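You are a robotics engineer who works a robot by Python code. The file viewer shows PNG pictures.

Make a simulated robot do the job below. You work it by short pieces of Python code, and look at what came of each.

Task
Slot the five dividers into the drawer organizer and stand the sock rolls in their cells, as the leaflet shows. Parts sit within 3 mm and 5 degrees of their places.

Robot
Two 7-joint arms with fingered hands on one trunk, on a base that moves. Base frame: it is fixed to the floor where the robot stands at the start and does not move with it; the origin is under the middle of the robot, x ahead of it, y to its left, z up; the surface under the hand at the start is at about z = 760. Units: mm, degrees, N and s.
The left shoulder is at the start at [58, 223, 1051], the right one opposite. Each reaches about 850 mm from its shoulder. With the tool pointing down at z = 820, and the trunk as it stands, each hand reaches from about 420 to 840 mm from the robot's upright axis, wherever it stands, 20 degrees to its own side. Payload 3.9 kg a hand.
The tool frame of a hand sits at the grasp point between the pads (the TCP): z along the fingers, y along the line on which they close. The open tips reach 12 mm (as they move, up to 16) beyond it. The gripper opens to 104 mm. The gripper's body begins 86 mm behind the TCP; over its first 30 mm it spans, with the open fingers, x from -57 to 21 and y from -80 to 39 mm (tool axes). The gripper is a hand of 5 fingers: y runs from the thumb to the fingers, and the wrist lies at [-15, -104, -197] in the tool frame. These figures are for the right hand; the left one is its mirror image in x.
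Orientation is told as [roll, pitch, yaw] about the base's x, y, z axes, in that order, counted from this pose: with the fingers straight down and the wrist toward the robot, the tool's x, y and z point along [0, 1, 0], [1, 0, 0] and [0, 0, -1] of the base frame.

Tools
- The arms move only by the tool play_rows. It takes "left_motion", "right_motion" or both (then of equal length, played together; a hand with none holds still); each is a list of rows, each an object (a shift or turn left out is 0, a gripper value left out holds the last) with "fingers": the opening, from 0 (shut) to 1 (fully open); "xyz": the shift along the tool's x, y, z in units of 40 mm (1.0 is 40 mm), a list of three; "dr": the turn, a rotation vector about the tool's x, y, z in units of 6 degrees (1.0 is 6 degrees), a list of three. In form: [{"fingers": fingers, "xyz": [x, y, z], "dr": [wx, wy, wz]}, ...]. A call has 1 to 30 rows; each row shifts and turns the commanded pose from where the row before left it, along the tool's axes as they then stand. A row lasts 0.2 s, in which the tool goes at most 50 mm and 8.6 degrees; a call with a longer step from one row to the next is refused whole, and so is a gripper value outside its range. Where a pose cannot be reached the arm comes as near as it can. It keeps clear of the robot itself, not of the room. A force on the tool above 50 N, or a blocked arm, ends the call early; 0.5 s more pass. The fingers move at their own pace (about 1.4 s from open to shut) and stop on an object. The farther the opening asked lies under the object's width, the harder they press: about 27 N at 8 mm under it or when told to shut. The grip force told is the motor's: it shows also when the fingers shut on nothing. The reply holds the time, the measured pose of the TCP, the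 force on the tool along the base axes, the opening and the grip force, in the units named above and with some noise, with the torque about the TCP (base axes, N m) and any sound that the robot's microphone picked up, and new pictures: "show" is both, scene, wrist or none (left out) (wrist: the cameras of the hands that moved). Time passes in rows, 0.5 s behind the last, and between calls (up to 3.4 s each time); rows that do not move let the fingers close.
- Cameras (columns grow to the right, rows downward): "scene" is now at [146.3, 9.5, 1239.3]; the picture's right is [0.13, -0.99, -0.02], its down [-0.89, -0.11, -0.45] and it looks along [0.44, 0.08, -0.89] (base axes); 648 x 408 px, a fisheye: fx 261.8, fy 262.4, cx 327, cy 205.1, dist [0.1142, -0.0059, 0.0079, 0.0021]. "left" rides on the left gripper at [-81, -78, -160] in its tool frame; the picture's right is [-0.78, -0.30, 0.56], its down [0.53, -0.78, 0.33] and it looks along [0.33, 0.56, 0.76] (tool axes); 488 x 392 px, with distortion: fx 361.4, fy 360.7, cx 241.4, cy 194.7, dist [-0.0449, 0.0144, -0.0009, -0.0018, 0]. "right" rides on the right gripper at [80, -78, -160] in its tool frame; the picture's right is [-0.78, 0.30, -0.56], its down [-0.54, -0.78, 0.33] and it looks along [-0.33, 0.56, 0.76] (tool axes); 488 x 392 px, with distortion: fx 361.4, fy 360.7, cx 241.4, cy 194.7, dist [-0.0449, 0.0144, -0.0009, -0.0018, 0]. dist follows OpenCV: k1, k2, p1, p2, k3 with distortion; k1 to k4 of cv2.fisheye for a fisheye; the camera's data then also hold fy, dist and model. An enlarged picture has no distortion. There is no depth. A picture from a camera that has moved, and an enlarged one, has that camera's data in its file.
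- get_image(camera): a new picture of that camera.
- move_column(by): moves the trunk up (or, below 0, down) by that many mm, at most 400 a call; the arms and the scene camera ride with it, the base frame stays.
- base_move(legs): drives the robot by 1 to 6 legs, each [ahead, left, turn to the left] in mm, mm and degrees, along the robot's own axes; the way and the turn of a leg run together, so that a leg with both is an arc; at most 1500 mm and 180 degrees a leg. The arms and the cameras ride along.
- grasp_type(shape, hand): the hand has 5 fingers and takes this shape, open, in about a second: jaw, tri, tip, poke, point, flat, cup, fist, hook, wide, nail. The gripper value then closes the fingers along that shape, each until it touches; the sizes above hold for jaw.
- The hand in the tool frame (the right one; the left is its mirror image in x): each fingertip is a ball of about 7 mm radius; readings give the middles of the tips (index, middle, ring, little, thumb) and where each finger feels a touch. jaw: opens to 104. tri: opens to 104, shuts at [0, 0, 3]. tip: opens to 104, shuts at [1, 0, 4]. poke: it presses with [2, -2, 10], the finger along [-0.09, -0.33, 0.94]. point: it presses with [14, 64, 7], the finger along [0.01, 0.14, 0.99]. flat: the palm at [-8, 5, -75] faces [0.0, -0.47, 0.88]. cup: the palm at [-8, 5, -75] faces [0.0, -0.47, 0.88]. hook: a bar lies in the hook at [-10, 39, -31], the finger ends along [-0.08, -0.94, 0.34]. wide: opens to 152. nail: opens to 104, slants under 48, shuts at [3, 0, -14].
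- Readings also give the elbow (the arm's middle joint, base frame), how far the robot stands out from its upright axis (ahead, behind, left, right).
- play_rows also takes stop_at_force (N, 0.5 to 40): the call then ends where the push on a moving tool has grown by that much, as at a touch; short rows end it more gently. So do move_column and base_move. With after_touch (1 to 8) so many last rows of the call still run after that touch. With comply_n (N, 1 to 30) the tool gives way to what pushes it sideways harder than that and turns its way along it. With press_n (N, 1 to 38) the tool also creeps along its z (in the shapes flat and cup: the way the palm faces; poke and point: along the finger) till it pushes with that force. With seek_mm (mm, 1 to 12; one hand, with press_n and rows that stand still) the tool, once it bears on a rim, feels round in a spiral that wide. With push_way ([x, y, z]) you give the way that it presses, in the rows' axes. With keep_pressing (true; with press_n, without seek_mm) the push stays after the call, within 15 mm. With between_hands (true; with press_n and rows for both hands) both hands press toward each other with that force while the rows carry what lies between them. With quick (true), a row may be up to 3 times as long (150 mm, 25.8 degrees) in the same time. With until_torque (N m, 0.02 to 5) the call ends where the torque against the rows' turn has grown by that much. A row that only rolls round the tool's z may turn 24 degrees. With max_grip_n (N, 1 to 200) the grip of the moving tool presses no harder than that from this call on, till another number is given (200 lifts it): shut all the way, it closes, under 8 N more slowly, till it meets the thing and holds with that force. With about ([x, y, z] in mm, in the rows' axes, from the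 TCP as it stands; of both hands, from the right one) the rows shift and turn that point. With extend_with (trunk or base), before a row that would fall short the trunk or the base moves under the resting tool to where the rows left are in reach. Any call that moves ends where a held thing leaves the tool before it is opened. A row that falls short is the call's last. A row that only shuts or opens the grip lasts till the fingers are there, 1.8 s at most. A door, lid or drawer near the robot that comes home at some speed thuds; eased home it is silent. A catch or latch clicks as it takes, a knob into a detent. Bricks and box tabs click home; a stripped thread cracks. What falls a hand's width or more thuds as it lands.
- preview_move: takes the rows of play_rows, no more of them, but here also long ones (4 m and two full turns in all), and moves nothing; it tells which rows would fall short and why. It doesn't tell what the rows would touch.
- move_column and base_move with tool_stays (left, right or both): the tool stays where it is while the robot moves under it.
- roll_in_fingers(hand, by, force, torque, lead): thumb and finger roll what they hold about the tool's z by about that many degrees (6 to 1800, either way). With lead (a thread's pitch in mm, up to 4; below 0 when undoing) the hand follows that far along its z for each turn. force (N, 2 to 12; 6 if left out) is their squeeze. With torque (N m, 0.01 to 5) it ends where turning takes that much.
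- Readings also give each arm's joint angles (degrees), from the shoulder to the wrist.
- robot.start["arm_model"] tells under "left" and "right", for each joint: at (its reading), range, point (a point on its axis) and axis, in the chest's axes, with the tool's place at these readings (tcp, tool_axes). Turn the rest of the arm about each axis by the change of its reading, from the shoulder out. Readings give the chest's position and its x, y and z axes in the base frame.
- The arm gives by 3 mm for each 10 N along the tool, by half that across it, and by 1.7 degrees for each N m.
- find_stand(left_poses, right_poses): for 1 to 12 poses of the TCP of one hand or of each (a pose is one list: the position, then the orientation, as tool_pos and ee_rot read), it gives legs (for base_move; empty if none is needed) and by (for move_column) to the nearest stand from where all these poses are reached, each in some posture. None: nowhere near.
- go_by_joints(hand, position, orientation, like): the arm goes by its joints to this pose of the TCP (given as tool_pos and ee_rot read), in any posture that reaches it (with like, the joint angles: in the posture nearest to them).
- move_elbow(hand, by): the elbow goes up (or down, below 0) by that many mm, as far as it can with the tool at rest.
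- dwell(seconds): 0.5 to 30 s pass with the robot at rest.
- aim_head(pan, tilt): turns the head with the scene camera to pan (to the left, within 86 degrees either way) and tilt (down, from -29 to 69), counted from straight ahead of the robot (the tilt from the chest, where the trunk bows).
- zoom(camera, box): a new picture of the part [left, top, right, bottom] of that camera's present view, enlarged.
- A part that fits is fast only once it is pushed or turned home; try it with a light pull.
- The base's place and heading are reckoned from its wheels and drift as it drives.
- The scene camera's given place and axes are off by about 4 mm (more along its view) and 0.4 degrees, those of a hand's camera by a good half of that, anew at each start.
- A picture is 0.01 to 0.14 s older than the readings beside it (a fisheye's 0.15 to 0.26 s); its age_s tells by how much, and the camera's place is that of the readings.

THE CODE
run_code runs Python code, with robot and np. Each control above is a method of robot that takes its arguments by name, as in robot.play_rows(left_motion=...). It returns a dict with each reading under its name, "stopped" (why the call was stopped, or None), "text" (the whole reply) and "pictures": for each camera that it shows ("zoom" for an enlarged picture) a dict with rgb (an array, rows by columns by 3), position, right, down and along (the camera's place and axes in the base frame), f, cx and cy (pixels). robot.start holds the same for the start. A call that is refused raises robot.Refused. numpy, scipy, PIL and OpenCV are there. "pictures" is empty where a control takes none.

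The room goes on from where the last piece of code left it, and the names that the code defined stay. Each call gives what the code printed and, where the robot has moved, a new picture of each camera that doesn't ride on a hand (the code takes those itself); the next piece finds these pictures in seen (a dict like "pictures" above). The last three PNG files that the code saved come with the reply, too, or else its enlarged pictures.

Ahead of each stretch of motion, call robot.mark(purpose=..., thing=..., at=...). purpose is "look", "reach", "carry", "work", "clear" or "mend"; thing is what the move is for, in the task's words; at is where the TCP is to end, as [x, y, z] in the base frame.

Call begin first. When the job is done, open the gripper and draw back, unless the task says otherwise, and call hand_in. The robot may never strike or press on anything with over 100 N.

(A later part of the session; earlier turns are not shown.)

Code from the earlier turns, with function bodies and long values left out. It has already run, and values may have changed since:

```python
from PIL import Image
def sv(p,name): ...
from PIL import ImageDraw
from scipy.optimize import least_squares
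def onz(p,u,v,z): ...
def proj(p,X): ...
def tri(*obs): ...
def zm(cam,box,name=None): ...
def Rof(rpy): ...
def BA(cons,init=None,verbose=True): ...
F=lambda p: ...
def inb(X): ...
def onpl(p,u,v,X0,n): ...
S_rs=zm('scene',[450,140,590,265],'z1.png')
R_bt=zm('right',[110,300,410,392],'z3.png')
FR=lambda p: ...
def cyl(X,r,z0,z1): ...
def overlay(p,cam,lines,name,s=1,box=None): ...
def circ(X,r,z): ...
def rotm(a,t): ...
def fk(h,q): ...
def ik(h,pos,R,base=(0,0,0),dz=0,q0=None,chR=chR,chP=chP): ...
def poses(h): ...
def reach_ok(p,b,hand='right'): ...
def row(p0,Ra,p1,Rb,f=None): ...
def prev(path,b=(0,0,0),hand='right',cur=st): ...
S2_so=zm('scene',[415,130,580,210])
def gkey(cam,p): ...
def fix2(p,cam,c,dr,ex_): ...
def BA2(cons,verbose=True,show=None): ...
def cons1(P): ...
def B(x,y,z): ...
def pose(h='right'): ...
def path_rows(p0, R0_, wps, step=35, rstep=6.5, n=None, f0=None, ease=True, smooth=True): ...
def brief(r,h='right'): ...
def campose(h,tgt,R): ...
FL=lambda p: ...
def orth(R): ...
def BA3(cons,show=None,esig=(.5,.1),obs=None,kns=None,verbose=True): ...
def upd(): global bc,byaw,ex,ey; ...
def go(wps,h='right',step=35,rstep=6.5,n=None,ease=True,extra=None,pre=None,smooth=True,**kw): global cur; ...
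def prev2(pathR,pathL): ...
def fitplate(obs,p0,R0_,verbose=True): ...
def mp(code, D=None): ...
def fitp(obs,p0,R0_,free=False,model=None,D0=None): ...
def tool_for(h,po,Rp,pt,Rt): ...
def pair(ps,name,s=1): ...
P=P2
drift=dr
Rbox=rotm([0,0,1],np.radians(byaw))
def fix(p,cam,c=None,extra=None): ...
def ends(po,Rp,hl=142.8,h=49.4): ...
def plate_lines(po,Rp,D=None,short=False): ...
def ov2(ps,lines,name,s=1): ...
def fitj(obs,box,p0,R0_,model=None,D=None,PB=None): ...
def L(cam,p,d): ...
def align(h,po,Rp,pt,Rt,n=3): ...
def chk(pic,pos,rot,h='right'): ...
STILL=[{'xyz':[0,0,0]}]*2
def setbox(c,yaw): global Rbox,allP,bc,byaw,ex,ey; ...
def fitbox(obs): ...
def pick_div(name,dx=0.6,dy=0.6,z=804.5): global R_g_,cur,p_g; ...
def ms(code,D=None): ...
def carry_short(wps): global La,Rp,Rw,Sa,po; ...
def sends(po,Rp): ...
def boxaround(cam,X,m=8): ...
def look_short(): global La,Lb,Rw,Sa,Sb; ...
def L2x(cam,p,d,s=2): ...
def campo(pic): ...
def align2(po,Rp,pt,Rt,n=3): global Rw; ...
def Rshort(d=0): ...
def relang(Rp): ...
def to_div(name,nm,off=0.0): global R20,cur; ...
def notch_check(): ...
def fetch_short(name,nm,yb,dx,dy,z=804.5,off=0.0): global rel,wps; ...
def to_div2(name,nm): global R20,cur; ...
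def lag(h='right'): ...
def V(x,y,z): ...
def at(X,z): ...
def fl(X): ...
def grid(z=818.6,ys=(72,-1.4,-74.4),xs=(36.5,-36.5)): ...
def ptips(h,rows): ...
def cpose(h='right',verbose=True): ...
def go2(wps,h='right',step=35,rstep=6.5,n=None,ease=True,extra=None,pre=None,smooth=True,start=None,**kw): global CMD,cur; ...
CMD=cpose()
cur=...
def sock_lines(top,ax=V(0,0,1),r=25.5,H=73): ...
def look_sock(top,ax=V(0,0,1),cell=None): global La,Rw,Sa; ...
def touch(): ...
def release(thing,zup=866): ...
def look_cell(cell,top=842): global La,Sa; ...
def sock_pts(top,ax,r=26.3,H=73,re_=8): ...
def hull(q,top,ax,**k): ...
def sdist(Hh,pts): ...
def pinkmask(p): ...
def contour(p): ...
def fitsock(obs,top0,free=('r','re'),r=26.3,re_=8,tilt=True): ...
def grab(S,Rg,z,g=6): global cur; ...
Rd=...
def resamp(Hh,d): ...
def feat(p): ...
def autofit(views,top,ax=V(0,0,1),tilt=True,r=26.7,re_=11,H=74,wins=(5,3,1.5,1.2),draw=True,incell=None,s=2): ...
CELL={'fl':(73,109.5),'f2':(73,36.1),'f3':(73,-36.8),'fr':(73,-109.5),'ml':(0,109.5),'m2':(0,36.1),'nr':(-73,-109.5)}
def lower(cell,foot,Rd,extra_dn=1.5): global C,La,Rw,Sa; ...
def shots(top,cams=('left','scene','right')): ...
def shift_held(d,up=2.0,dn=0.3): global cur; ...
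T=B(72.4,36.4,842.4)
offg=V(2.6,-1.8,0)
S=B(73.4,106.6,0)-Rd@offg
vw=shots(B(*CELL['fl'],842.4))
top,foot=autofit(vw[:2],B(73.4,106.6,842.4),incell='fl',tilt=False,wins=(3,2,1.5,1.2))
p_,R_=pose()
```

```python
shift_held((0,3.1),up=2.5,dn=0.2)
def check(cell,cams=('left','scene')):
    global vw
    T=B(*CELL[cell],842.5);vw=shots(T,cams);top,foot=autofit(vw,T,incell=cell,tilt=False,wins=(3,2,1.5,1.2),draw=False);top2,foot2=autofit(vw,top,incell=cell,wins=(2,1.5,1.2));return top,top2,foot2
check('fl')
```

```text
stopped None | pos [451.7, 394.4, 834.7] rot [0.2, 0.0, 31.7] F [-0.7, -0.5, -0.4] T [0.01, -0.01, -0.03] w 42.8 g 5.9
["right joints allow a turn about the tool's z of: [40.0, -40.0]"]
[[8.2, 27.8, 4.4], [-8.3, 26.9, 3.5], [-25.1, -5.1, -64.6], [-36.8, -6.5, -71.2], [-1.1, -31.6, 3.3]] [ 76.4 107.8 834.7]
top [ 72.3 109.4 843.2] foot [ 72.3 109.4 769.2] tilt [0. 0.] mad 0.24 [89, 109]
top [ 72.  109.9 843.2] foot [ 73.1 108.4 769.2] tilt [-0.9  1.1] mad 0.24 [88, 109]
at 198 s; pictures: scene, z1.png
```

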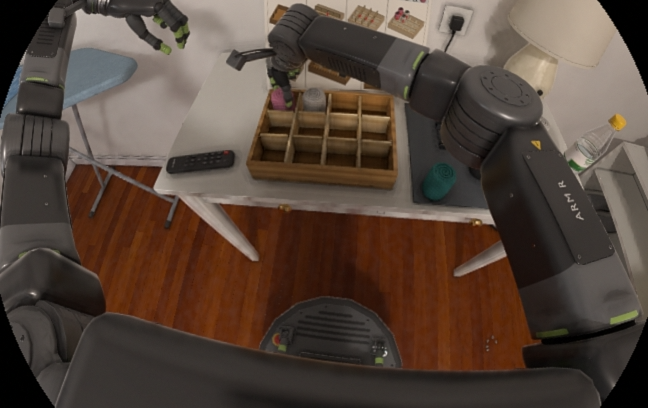

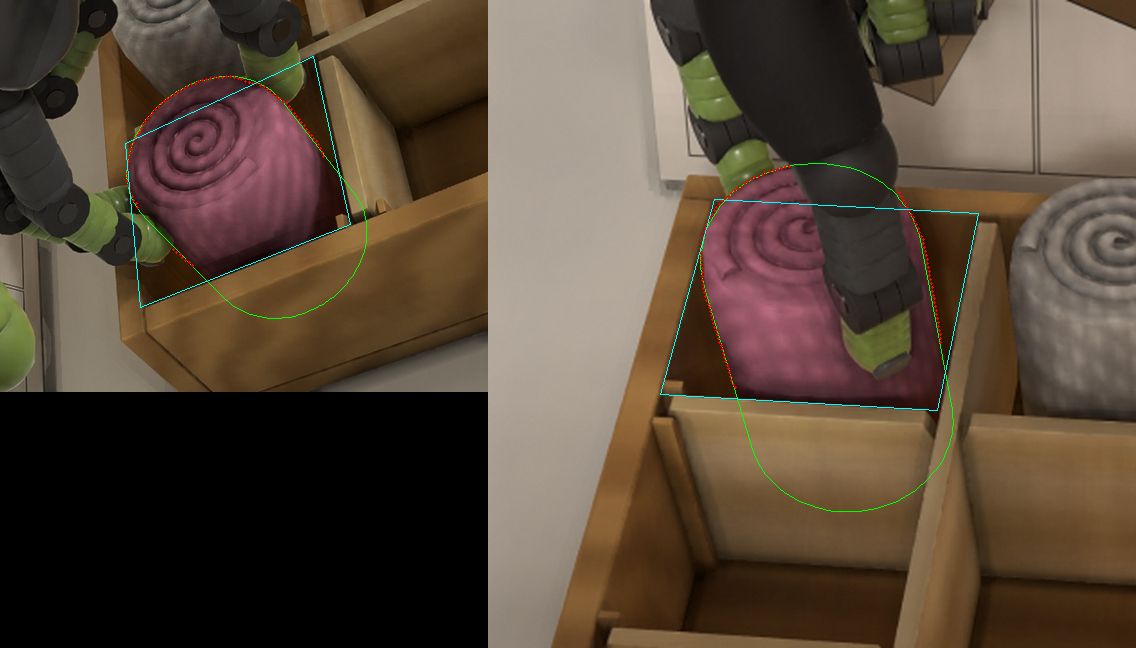

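```python
print([k for k in P if not k.startswith(('b_','box'))][:80])
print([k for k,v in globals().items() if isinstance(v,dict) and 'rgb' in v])
Z=zm('scene',[480,0,648,200])
ln=[circ(V(376,-340,0),32,z) for z in (759,820,880)]+[circ(V(376,-340,0),15,970)]+[circ(V(640,-290,0),70,830),circ(V(640,-290,0),125,980)]+[circ(P[k],26.7,822) for k in ('pinkB','greyB')]
overlay(Z,'scene',ln,'z1.png',s=2)
st=robot.start['pictures']['scene'];sv(st,'z2.png')
```

```text
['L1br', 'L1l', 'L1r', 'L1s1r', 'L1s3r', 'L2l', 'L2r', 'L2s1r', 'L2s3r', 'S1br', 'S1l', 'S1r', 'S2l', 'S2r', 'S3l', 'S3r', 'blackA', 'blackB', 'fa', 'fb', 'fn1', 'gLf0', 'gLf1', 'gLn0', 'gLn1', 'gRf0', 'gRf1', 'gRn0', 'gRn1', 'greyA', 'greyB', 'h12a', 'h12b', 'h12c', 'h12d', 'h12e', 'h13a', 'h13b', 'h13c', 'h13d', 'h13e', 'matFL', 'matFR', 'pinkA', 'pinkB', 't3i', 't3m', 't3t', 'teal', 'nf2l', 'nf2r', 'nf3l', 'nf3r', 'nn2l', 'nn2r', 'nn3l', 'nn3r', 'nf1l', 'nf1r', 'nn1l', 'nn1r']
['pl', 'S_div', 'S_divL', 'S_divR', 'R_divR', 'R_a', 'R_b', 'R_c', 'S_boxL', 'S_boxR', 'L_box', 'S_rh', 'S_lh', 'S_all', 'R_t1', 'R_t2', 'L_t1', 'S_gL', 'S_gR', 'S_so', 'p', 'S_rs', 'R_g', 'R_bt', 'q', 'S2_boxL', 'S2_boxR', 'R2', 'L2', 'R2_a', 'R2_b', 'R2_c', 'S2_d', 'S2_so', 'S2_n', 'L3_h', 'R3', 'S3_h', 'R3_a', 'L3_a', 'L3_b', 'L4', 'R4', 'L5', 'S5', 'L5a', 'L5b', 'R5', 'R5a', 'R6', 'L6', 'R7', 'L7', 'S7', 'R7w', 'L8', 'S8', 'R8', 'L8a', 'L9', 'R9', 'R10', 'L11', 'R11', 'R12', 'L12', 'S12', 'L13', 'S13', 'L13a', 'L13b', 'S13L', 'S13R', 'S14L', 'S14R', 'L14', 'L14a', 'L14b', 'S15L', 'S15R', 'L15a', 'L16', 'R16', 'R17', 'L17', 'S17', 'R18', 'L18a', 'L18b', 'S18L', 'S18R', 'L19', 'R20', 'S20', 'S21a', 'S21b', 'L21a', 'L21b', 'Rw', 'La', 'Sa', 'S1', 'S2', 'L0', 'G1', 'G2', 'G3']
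at 198 s; pictures: z1.png, z2.png
```

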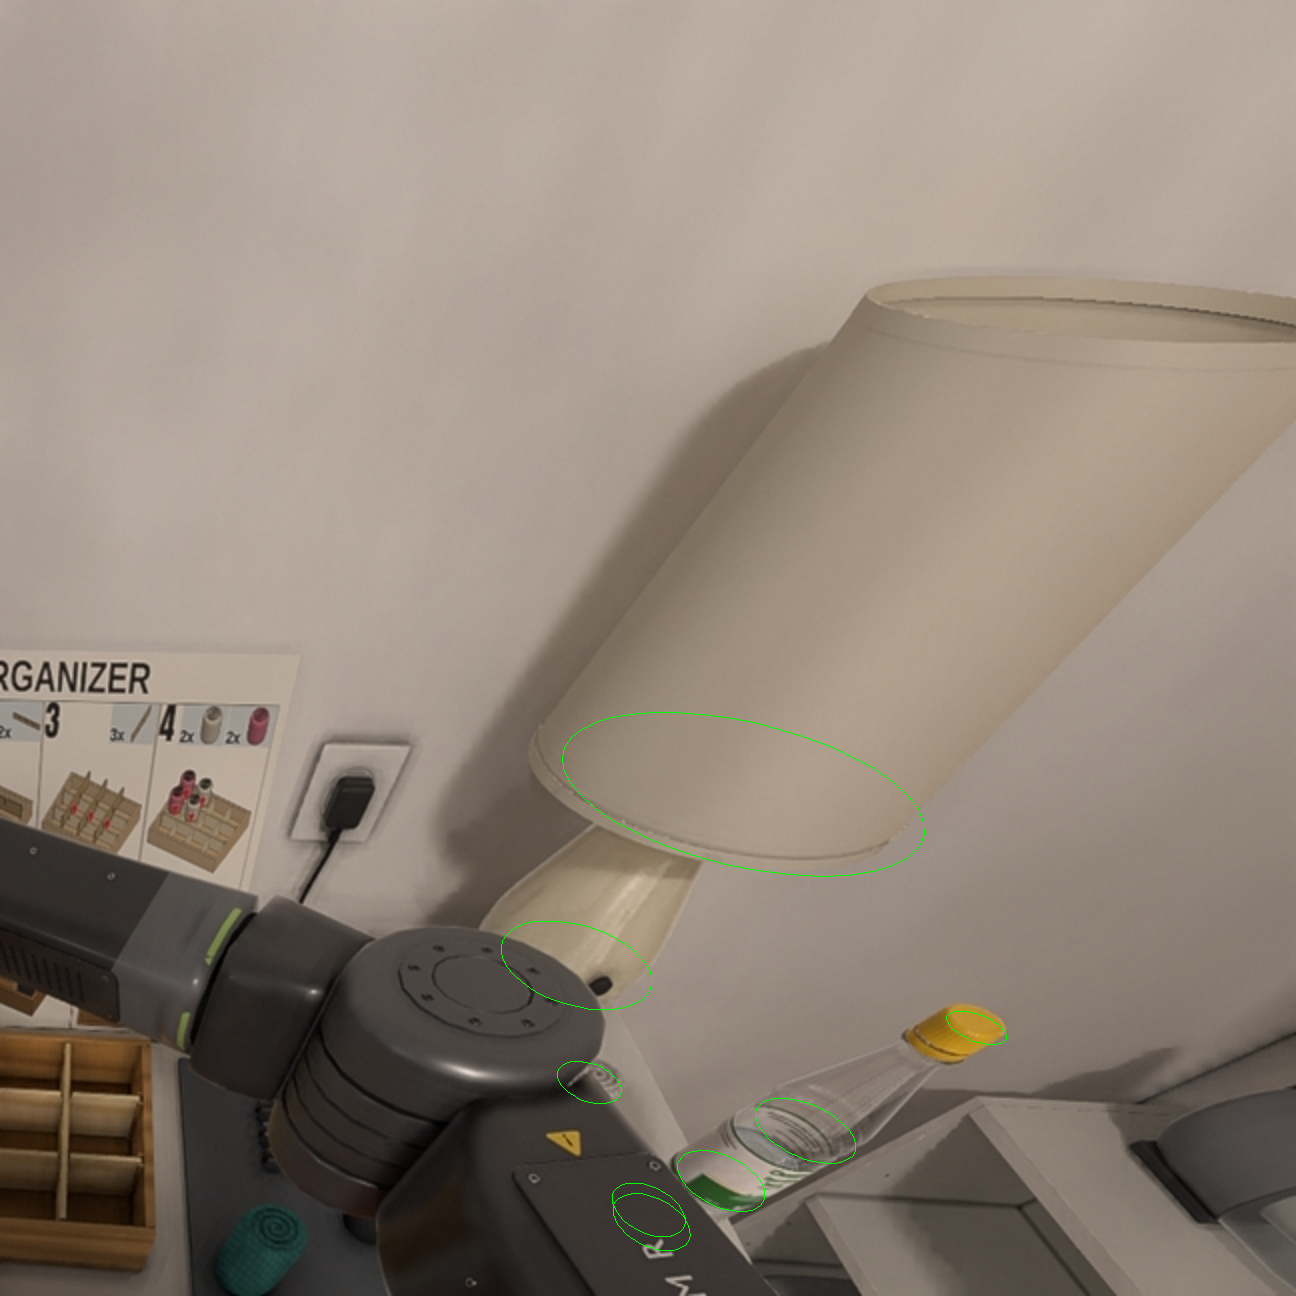

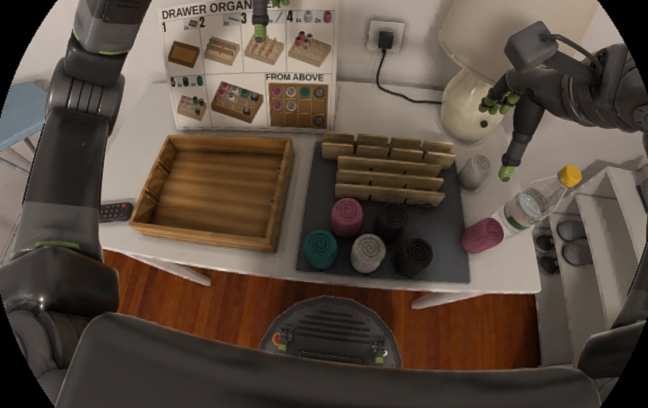

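```python
a=np.asarray(st['rgb']).astype(np.float32);sub=a[0:280,420:648];sub=np.clip((sub-60)*1.7,0,255)
Image.fromarray(sub.astype(np.uint8)).resize((228*4,280*4),Image.BICUBIC).save('z1.png')
print(drift)
qz=fix(Z,'scene');qs=fix(st,'scene')
print('button',tri((qz,300,493),(qs,484,124)))
print('cap',tri((qz,486.5,512),(qs,572.5,175)))
print('shelf',tri((qz,489,549),(qs,609,167)))
```

```text
[1.62793106 1.27279421 0.2576702 ]
button (array([ 574.2, -280.9,  848.6]), [1.7, 1.7])
cap (array([ 364.5, -323.8,  978.7]), [2.0, 2.0])
shelf (array([ 738.5, -997.3,  619.7]), [6.0, 6.0])
at 198 s; pictures: z1.png
```

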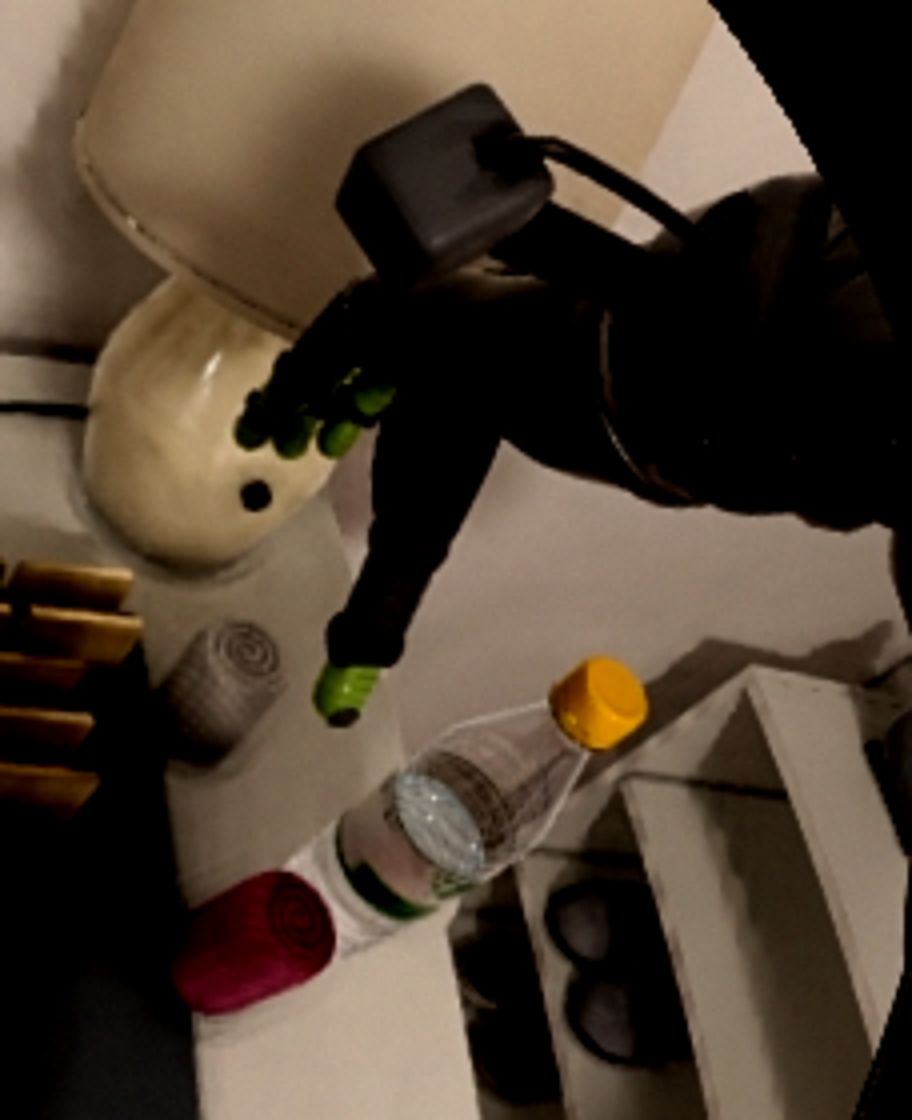

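```python
pics={k:v for k,v in globals().items() if isinstance(v,dict) and 'rgb' in v}
for k,v in pics.items():
    for nm,X in (('cap',V(370,-332,974)),('base',V(370,-332,770))):
        uv=proj(v,X[None])[0];h,w=v['rgb'].shape[:2]
        if (X-v['position'])@np.array(v['along'])>0 and 0<uv[0]<w and 0<uv[1]<h: print(k,nm,uv.round(),(w,h),np.round(v['position']),round(v['f']))
sv(R_bt,'z1.png');sv(S_rs,'z2.png');sv(S2_so,'z3.png')
```

```text
st cap [578. 176.] (648, 408) [ 146.   10. 1239.] 262
st base [507. 228.] (648, 408) [ 146.   10. 1239.] 262
S_all cap [426. 479.] (648, 648) [ 146.   10. 1239.] 239
S_all base [320. 535.] (648, 648) [ 146.   10. 1239.] 239
R_t2 base [291. 302.] (488, 392) [ 316. -110. 1152.] 1738
S_rs cap [561. 226.] (648, 648) [ 146.   10. 1239.] 780
S_rs base [217. 411.] (648, 648) [ 146.   10. 1239.] 780
R_bt cap [427. 388.] (488, 392) [ 316. -110. 1152.] 576
R_bt base [178. 359.] (488, 392) [ 316. -110. 1152.] 576
R2 base [364. 314.] (488, 392) [ 149.  108. 1154.] 361
S2_so base [553. 346.] (648, 648) [ -21.  227. 1239.] 713
Z cap [500. 516.] (648, 648) [ -20.  230. 1242.] 305
Z base [335. 613.] (648, 648) [ -20.  230. 1242.] 305
qz cap [488. 513.] (648, 648) [ -22.  225. 1244.] 305
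qz base [327. 609.] (648, 648) [ -22.  225. 1244.] 305
qs cap [572. 173.] (648, 408) [ 145.    4. 1241.] 262
qs base [503. 225.] (648, 408) [ 145.    4. 1241.] 262
at 198 s; pictures: z1.png, z2.png, z3.png
```

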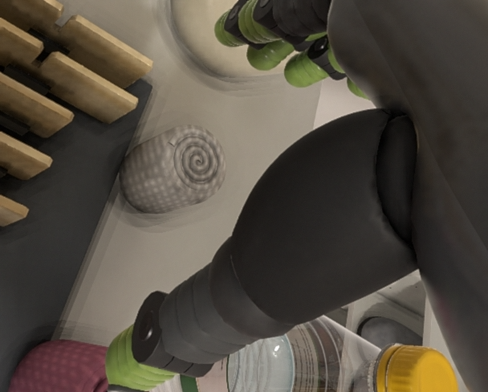

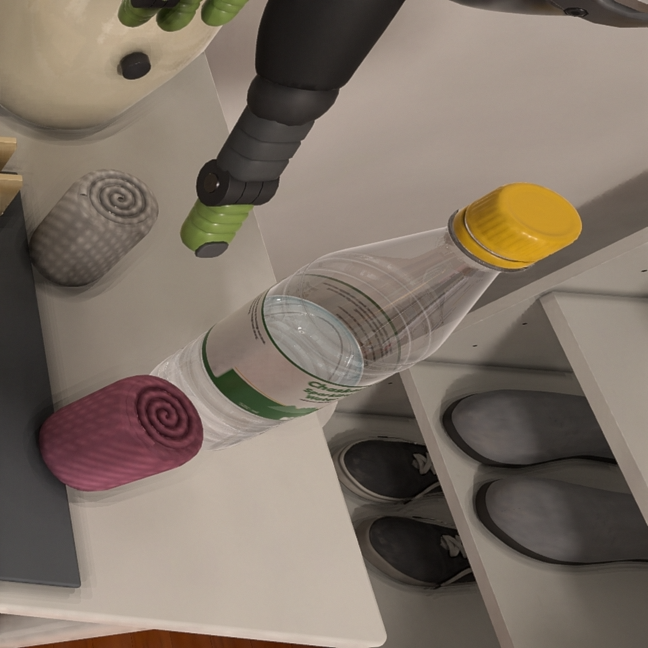

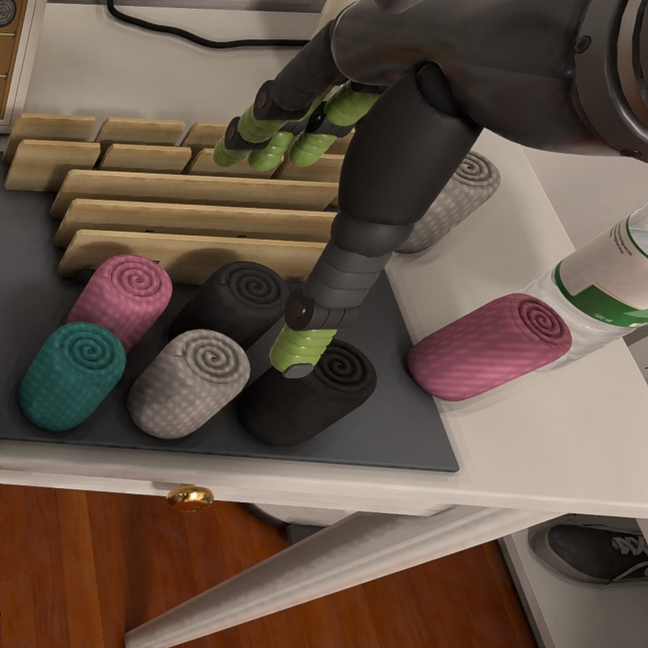

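```python
Zb=zm('scene',[545,100,640,185],'z1.png')
a,b=fix(S_rs,'scene'),fix(R_bt,'right')
print('cap (start frame)',tri((a,541,218),(b,421,378)))
print('greyB (start frame)',tri((a,116,198),(b,198,160)))
print('pinkB S_rs on z830',onz(a,164,412,830).round(1),' S2_so',onz(fix(S2_so,'scene'),541,318,830).round(1))
print('greyB S_rs on z830',onz(a,116,198,830).round(1),' S2_so',onz(fix(S2_so,'scene'),471,168,830).round(1))
```

```text
cap (start frame) (array([ 375.3, -342.1,  965. ]), [3.2, 3.2])
greyB (start frame) (array([ 478.6, -267.5,  827.4]), [0.8, 0.8])
pinkB S_rs on z830 [ 332.5 -269.4  830. ]  S2_so [ 337.6 -271.   830. ]
greyB S_rs on z830 [ 476.7 -265.   830. ]  S2_so [ 480.3 -267.9  830. ]
at 198 s; pictures: z1.png
```

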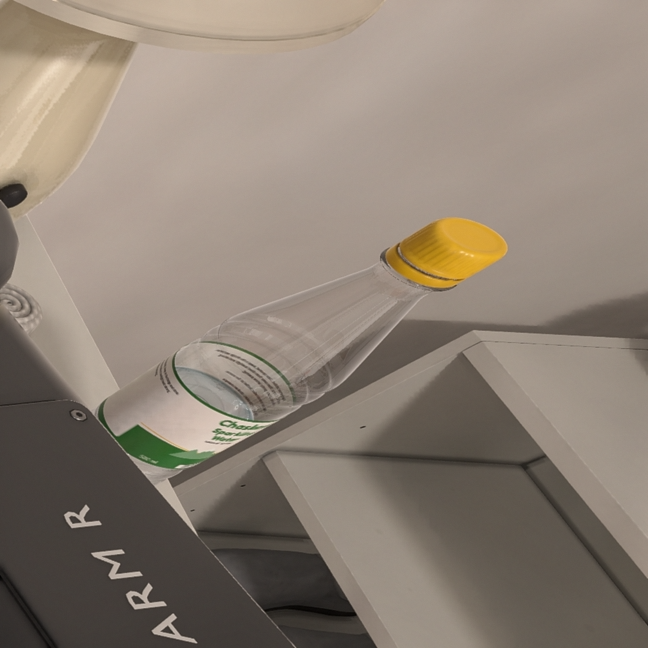

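```python
def old(p,cam):
    q=fix(p,cam);Rz=rotm([0,0,1],np.radians(drift[2]));c0=V(380,100,0);q=dict(q)
    q['position']=Rz@(q['position']-c0)+c0+V(drift[0],drift[1],0)
    for k in ('right','down','along'): q[k]=Rz@np.array(q[k])
    return q
a,b,c=old(S_rs,'scene'),old(R_bt,'right'),fix(Zb,'scene')
print('cap',tri((a,541,218),(b,421,378),(c,473,237)),tri((a,541,218),(c,473,237)))
print('greyB',tri((a,116,198),(b,198,160),(fix(S2_so,'scene'),471,168)),'pinkB',tri((a,164,412),(fix(S2_so,'scene'),541,318)))
print('button',tri((a,132,68),(c,14,196)))
# label circles (upper and lower edge) in S_rs, Zb, S2_so
up=[(a,(262,305)),(a,(275,340)),(a,(305,372)),(a,(345,387)),(a,(345,283)),(a,(385,320)),(a,(310,274)),(c,(174,362)),(c,(185,388)),(c,(215,410)),(c,(260,421)),(c,(215,341)),(c,(262,360)),(c,(290,385))]
lo=[(a,(202,350)),(a,(210,378)),(a,(235,405)),(a,(275,420)),(c,(98,412)),(c,(115,447)),(c,(160,468)),(fix(S2_so,'scene'),(554,280)),(fix(S2_so,'scene'),(575,305)),(fix(S2_so,'scene'),(620,325))]
def cres(x,pts,z,r):
    A=np.linspace(0,2*np.pi,720);X=np.stack([x[0]+r*np.cos(A),x[1]+r*np.sin(A),np.full(720,z)],1)
    return [np.linalg.norm(proj(q,X)-uv,axis=1).min()*np.linalg.norm(X[0]-q['position'])/q['f'] for q,uv in pts]
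s=least_squares(lambda x:cres(x,up,x[2],x[4])+cres(x,lo,x[3],x[4]),[372,-335,870,815,32],diff_step=1e-3,loss='soft_l1');print('label',s.x.round(1),np.abs(s.fun).round(1))
so=old(st,'scene');qz=fix(Z,'scene')
sh=[(qz,(u/2,v/2)) for u,v in ((529,752),(560,800),(640,838),(760,860),(850,857),(888,843))]+[(so,(420+u/4-.5,v/4-.5)) for u,v in ((76,150),(100,210),(170,275),(240,315),(295,340))]
s2=least_squares(lambda x:cres(x,sh,x[2],x[3]),[640,-280,990,125],diff_step=1e-3,loss='soft_l1');print('shade',s2.x.round(1),np.abs(s2.fun).round(1))
```

```text
cap (array([ 374.8, -332.2,  973.4]), [2.9, 4.6, 2.3]) (array([ 370.6, -329. ,  977.9]), [0.9, 0.9])
greyB (array([ 478.2, -263.6,  832.4]), [1.6, 0.8, 1.6]) pinkB (array([ 333.6, -265.4,  834.6]), [0.1, 0.1])
button (array([ 562.7, -270.1,  858. ]), [0.4, 0.4])
label [ 375.1 -333.3  870.8  822.1   32.5] [0.1 2.1 0.3 0.8 0.6 1.9 0.5 0.7 0.3 0.4 1.3 1.8 0.2 0.8 0.6 0.2 0.6 0.6
 0.1 2.2 0.7 0.1 2.4 1.8]
shade [ 649.1 -268.6  983.   129.2] [0.4 5.8 0.6 6.3 2.5 3.9 2.9 1.  1.6 1.1 2. ]
at 198 s; pictures: none, as the robot has not moved
```

```python
p_,R_=pose()
Xh=np.array([p_+R_@V(x,y,z) for x in (-60,25) for y in (-60,60) for z in (-125,5)])
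Hl=zm('left',boxaround('left',Xh,0));Hs=zm('scene',boxaround('scene',Xh,0))
def tl(pts): return np.array([p_+R_@V(*q) for q in pts])
ln=[tl([(-52,-20,-45),(-52,45,-45),(-52,45,-90),(-52,-20,-90),(-52,-20,-45)]),tl([(-57,-50,-86),(-57,39,-86),(-57,39,-116),(-57,-50,-116),(-57,-50,-86)])]
overlay(Hl,'left',ln,'z1.png',s=2);overlay(Hs,'scene',ln,'z2.png',s=2)
```

```text
at 198 s; pictures: z1.png, z2.png
```

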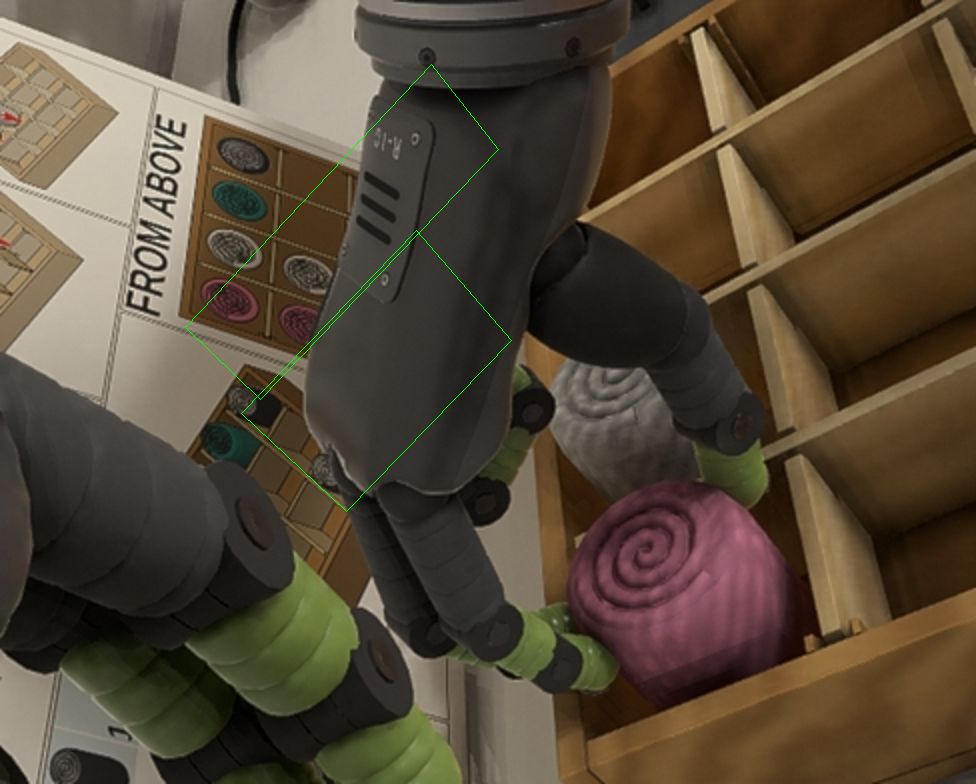

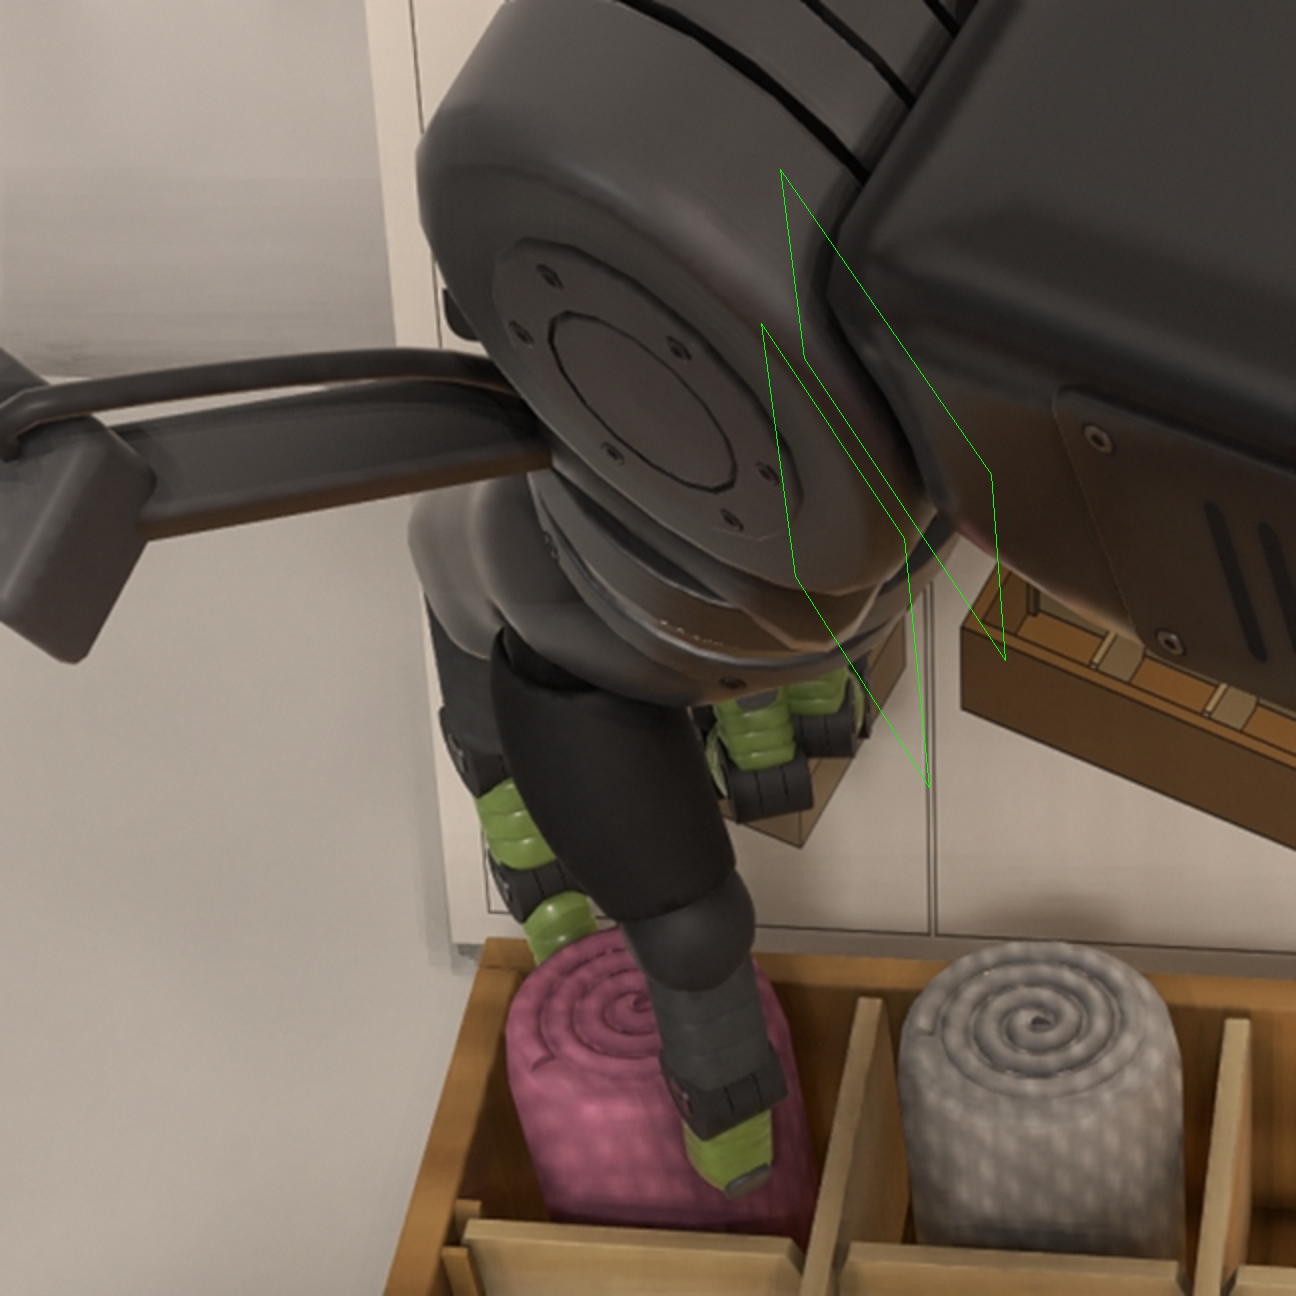

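```python
def release(thing,zup=866,dz=0.5):
    p,R=cpose('right',False);p1=p+V(0,0,dz)
    robot.mark(purpose='clear',thing=thing,at=fl(at(p,zup)))
    return go2([(at(p,zup),R,0.64)],start=(p1,R),n=3,ease=False,pre=[row(p,R,p1,R,0.58),{'fingers':0.58}])
Rg=Rof([0,0,-25]);S=V(478.8,-264.5,832.5)-Rg@offg;Rd=Rof([0,0,61.5])
p_,R_=pose()
tx=prev2([(at(p_,866),R_),(V(430,-150,875),Rof([0,0,-15])),(at(S,856),Rg),(at(S,824),Rg),(V(445,-200,895),Rg),(V(400,50,915),Rof([0,0,20])),(B(*CELL['m2'],898),Rd),(B(*CELL['m2'],833),Rd)],[None]*8);print(tx.split('\n')[0])
if tx.startswith('every'):
    release('pink sock roll',dz=0)
    robot.mark(purpose='reach',thing='second grey sock roll',at=fl(at(S,824)))
    go2([(V(432,250,884),Rof([0,0,22]),0.64),(V(430,-130,878),Rof([0,0,-17]),0.64),(at(S,856),Rg,0.64)],start=CMD,step=42,extra=STILL[:1],show='wrist')
    print(cur['right_elbow'])
    T=V(478.8,-264.5,832.7);vg=shots(T,('scene','right'));top,foot=autofit(vg,T,tilt=False,wins=(4,2,1.5,1.2));print(top.round(1))
    overlay(cur['pictures']['right'],'right',[circ(T,26.7,822)],'z2.png',s=2)
```

```text
every row is in reach
stopped None | pos [448.8, 396.3, 866.8] rot [0.2, -0.1, 31.7] F [0.9, -0.1, 0.2] T [0.0, 0.01, -0.01] w 66.1 g 0.1
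["right joints allow a turn about the tool's z of: [40.0, -40.0]"]
stopped None | pos [482.1, -265.8, 857.5] rot [-0.1, -0.1, -25.1] F [0.2, 0.4, 0.8] T [-0.02, 0.02, 0.0] w 66.1 g 0.1
["right joints allow a turn about the tool's z of: [80.0, -70.0]"]
[79.3, -272.8, 1059.4]
top [  87.2 -551.8  832. ] foot [  87.2 -551.8  758. ] tilt [0. 0.] mad 0.25 [147, 121]
[ 480.  -264.7  832. ]
at 205 s; pictures: scene, z1.png, z2.png
```

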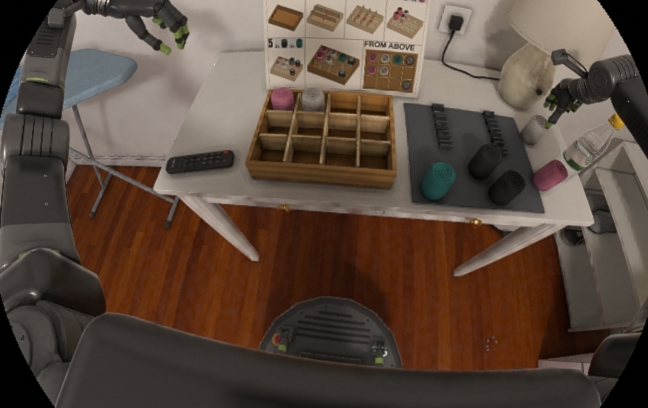

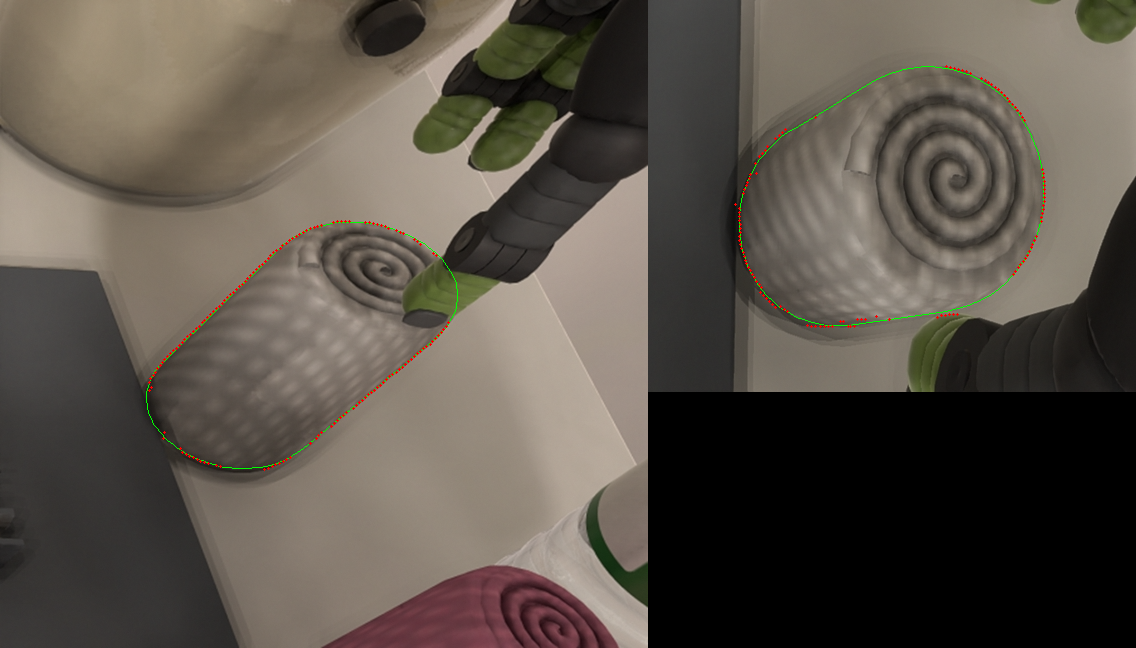

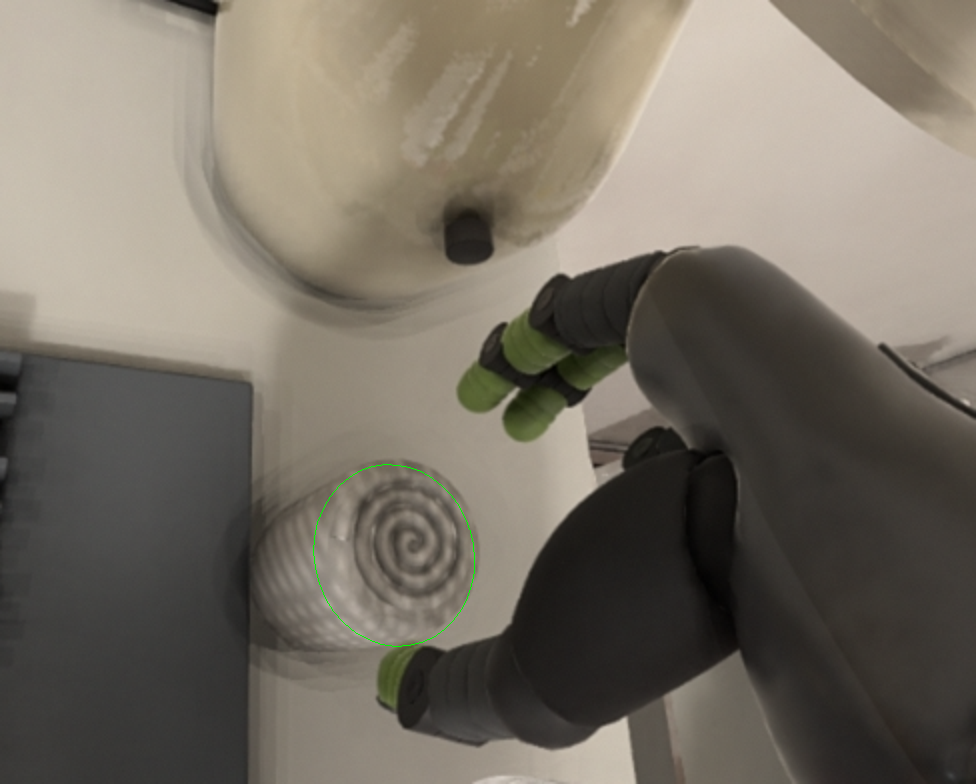

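```python
check('fl');check('f2')
Zp=zm('scene',[525,135,605,200]);T=V(335,-267,832.5);topP,_=autofit([('scene',Zp)],T,tilt=False,wins=(4,2,1.5),draw=False);print('pinkB',topP.round(1))
overlay(Zp,'scene',[circ(V(374,-332,0),32.5,z) for z in (765,822,871)]+[circ(topP,26.7,z) for z in (770,821)],'z2.png',s=2)
S=top-Rg@offg
if grab(S,Rg,823.5):
    off=V(3.0,-2.6,0);C=B(*CELL['m2'],0)-Rd@off
    robot.mark(purpose='carry',thing='second grey sock roll',at=fl(at(C,834)))
    go2([(at(S,856),Rg),(V(450,-205,892),Rof([0,0,-19])),(V(405,40,914),Rof([0,0,22])),(at(C,899),Rd)],step=38,rstep=7,extra=STILL)
    print(cur['right_fingertips'],touch())
    p_,R_=pose();T=p_+R_@V(3,-2,-8.5);vh=shots(T);top,foot=autofit(vh,T,draw='m2',wins=(4,2.5,1.5,1.2))
    print('tcp',inb(p_),'top in tool',(R_.T@(top-p_)).round(1),'foot in tool',(R_.T@(foot-p_)).round(1));cpose();print(CMD[0])
```

```text
top [ 72.3 107.8 843.6] foot [ 72.3 107.8 769.6] tilt [0. 0.] mad 0.3 [99, 133]
top [ 73.  108.  843.7] foot [ 70.4 107.3 769.8] tilt [2.  0.6] mad 0.28 [99, 133]
top [ 73.4  34.9 843.8] foot [ 73.4  34.9 769.8] tilt [0. 0.] mad 0.27 [97, 142]
top [ 73.9  34.9 843.8] foot [ 72.3  34.9 769.8] tilt [1.2 0.1] mad 0.25 [96, 141]
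top [ -65.  -537.1  839.6] foot [ -65.  -537.1  765.6] tilt [0. 0.] mad 0.54 [94]
pinkB [ 327.5 -254.1  839.6]
stopped None | pos [482.2, -265.8, 822.3] rot [-0.1, -0.1, -25.1] F [0.4, 0.2, -0.7] T [0.01, 0.02, -0.07] w 66.1 g 0.1
["right joints allow a turn about the tool's z of: [80.0, -60.0]"]
stopped None | pos [482.3, -266.1, 822.5] rot [-0.1, -0.1, -25.1] F [0.4, 0.5, -0.7] T [0.01, -0.01, -0.01] w 44.5 g 6.2
["right joints allow a turn about the tool's z of: [80.0, -60.0]"]
[[9.0, 28.8, 4.0], [-8.9, 26.9, 3.5], [-25.0, -6.7, -59.7], [-36.5, -7.5, -65.5], [-0.1, -32.0, 2.7]] ['right_touch: [[6.2, 23.6, 4.7], [-7.1, 21.8, 4.4], -, -, [-0.1, -26.6, 3.2]]']
stopped None | pos [382.1, 320.3, 902.6] rot [0.0, 0.0, 61.5] F [0.2, 0.5, -0.5] T [0.06, 0.0, 0.04] w 44.7 g 6.4
["right joints allow a turn about the tool's z of: [120.0, -70.0]"]
[[9.0, 28.8, 4.0], [-8.9, 26.9, 3.5], [-25.7, -4.1, -65.7], [-37.4, -4.9, -70.3], [-0.1, -32.0, 2.7]] ['right_touch: [[7.0, 23.8, 3.9], [-6.3, 22.2, 3.6], -, -, [0.3, -26.3, 3.0]]']
top [7.000e-01 3.510e+01 9.119e+02] foot [  1.1  35.  837.9] tilt [-0.2  0.1] mad 0.33 [123, 181, 164]
tcp [  4.8  35.6 902.6] top in tool [ 3.3 -2.4 -9.3] foot in tool [ 3.  -2.4 64.7]
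cmd [381.5 321.3 900.8] [-4.000e-02 -5.000e-02  6.143e+01] meas-cmd [ 0.6 -1.   1.8] n 30 res 0.54
[381.15485471 321.50370551 899.        ]
at 214 s; pictures: scene, z2.png, z1.png
```

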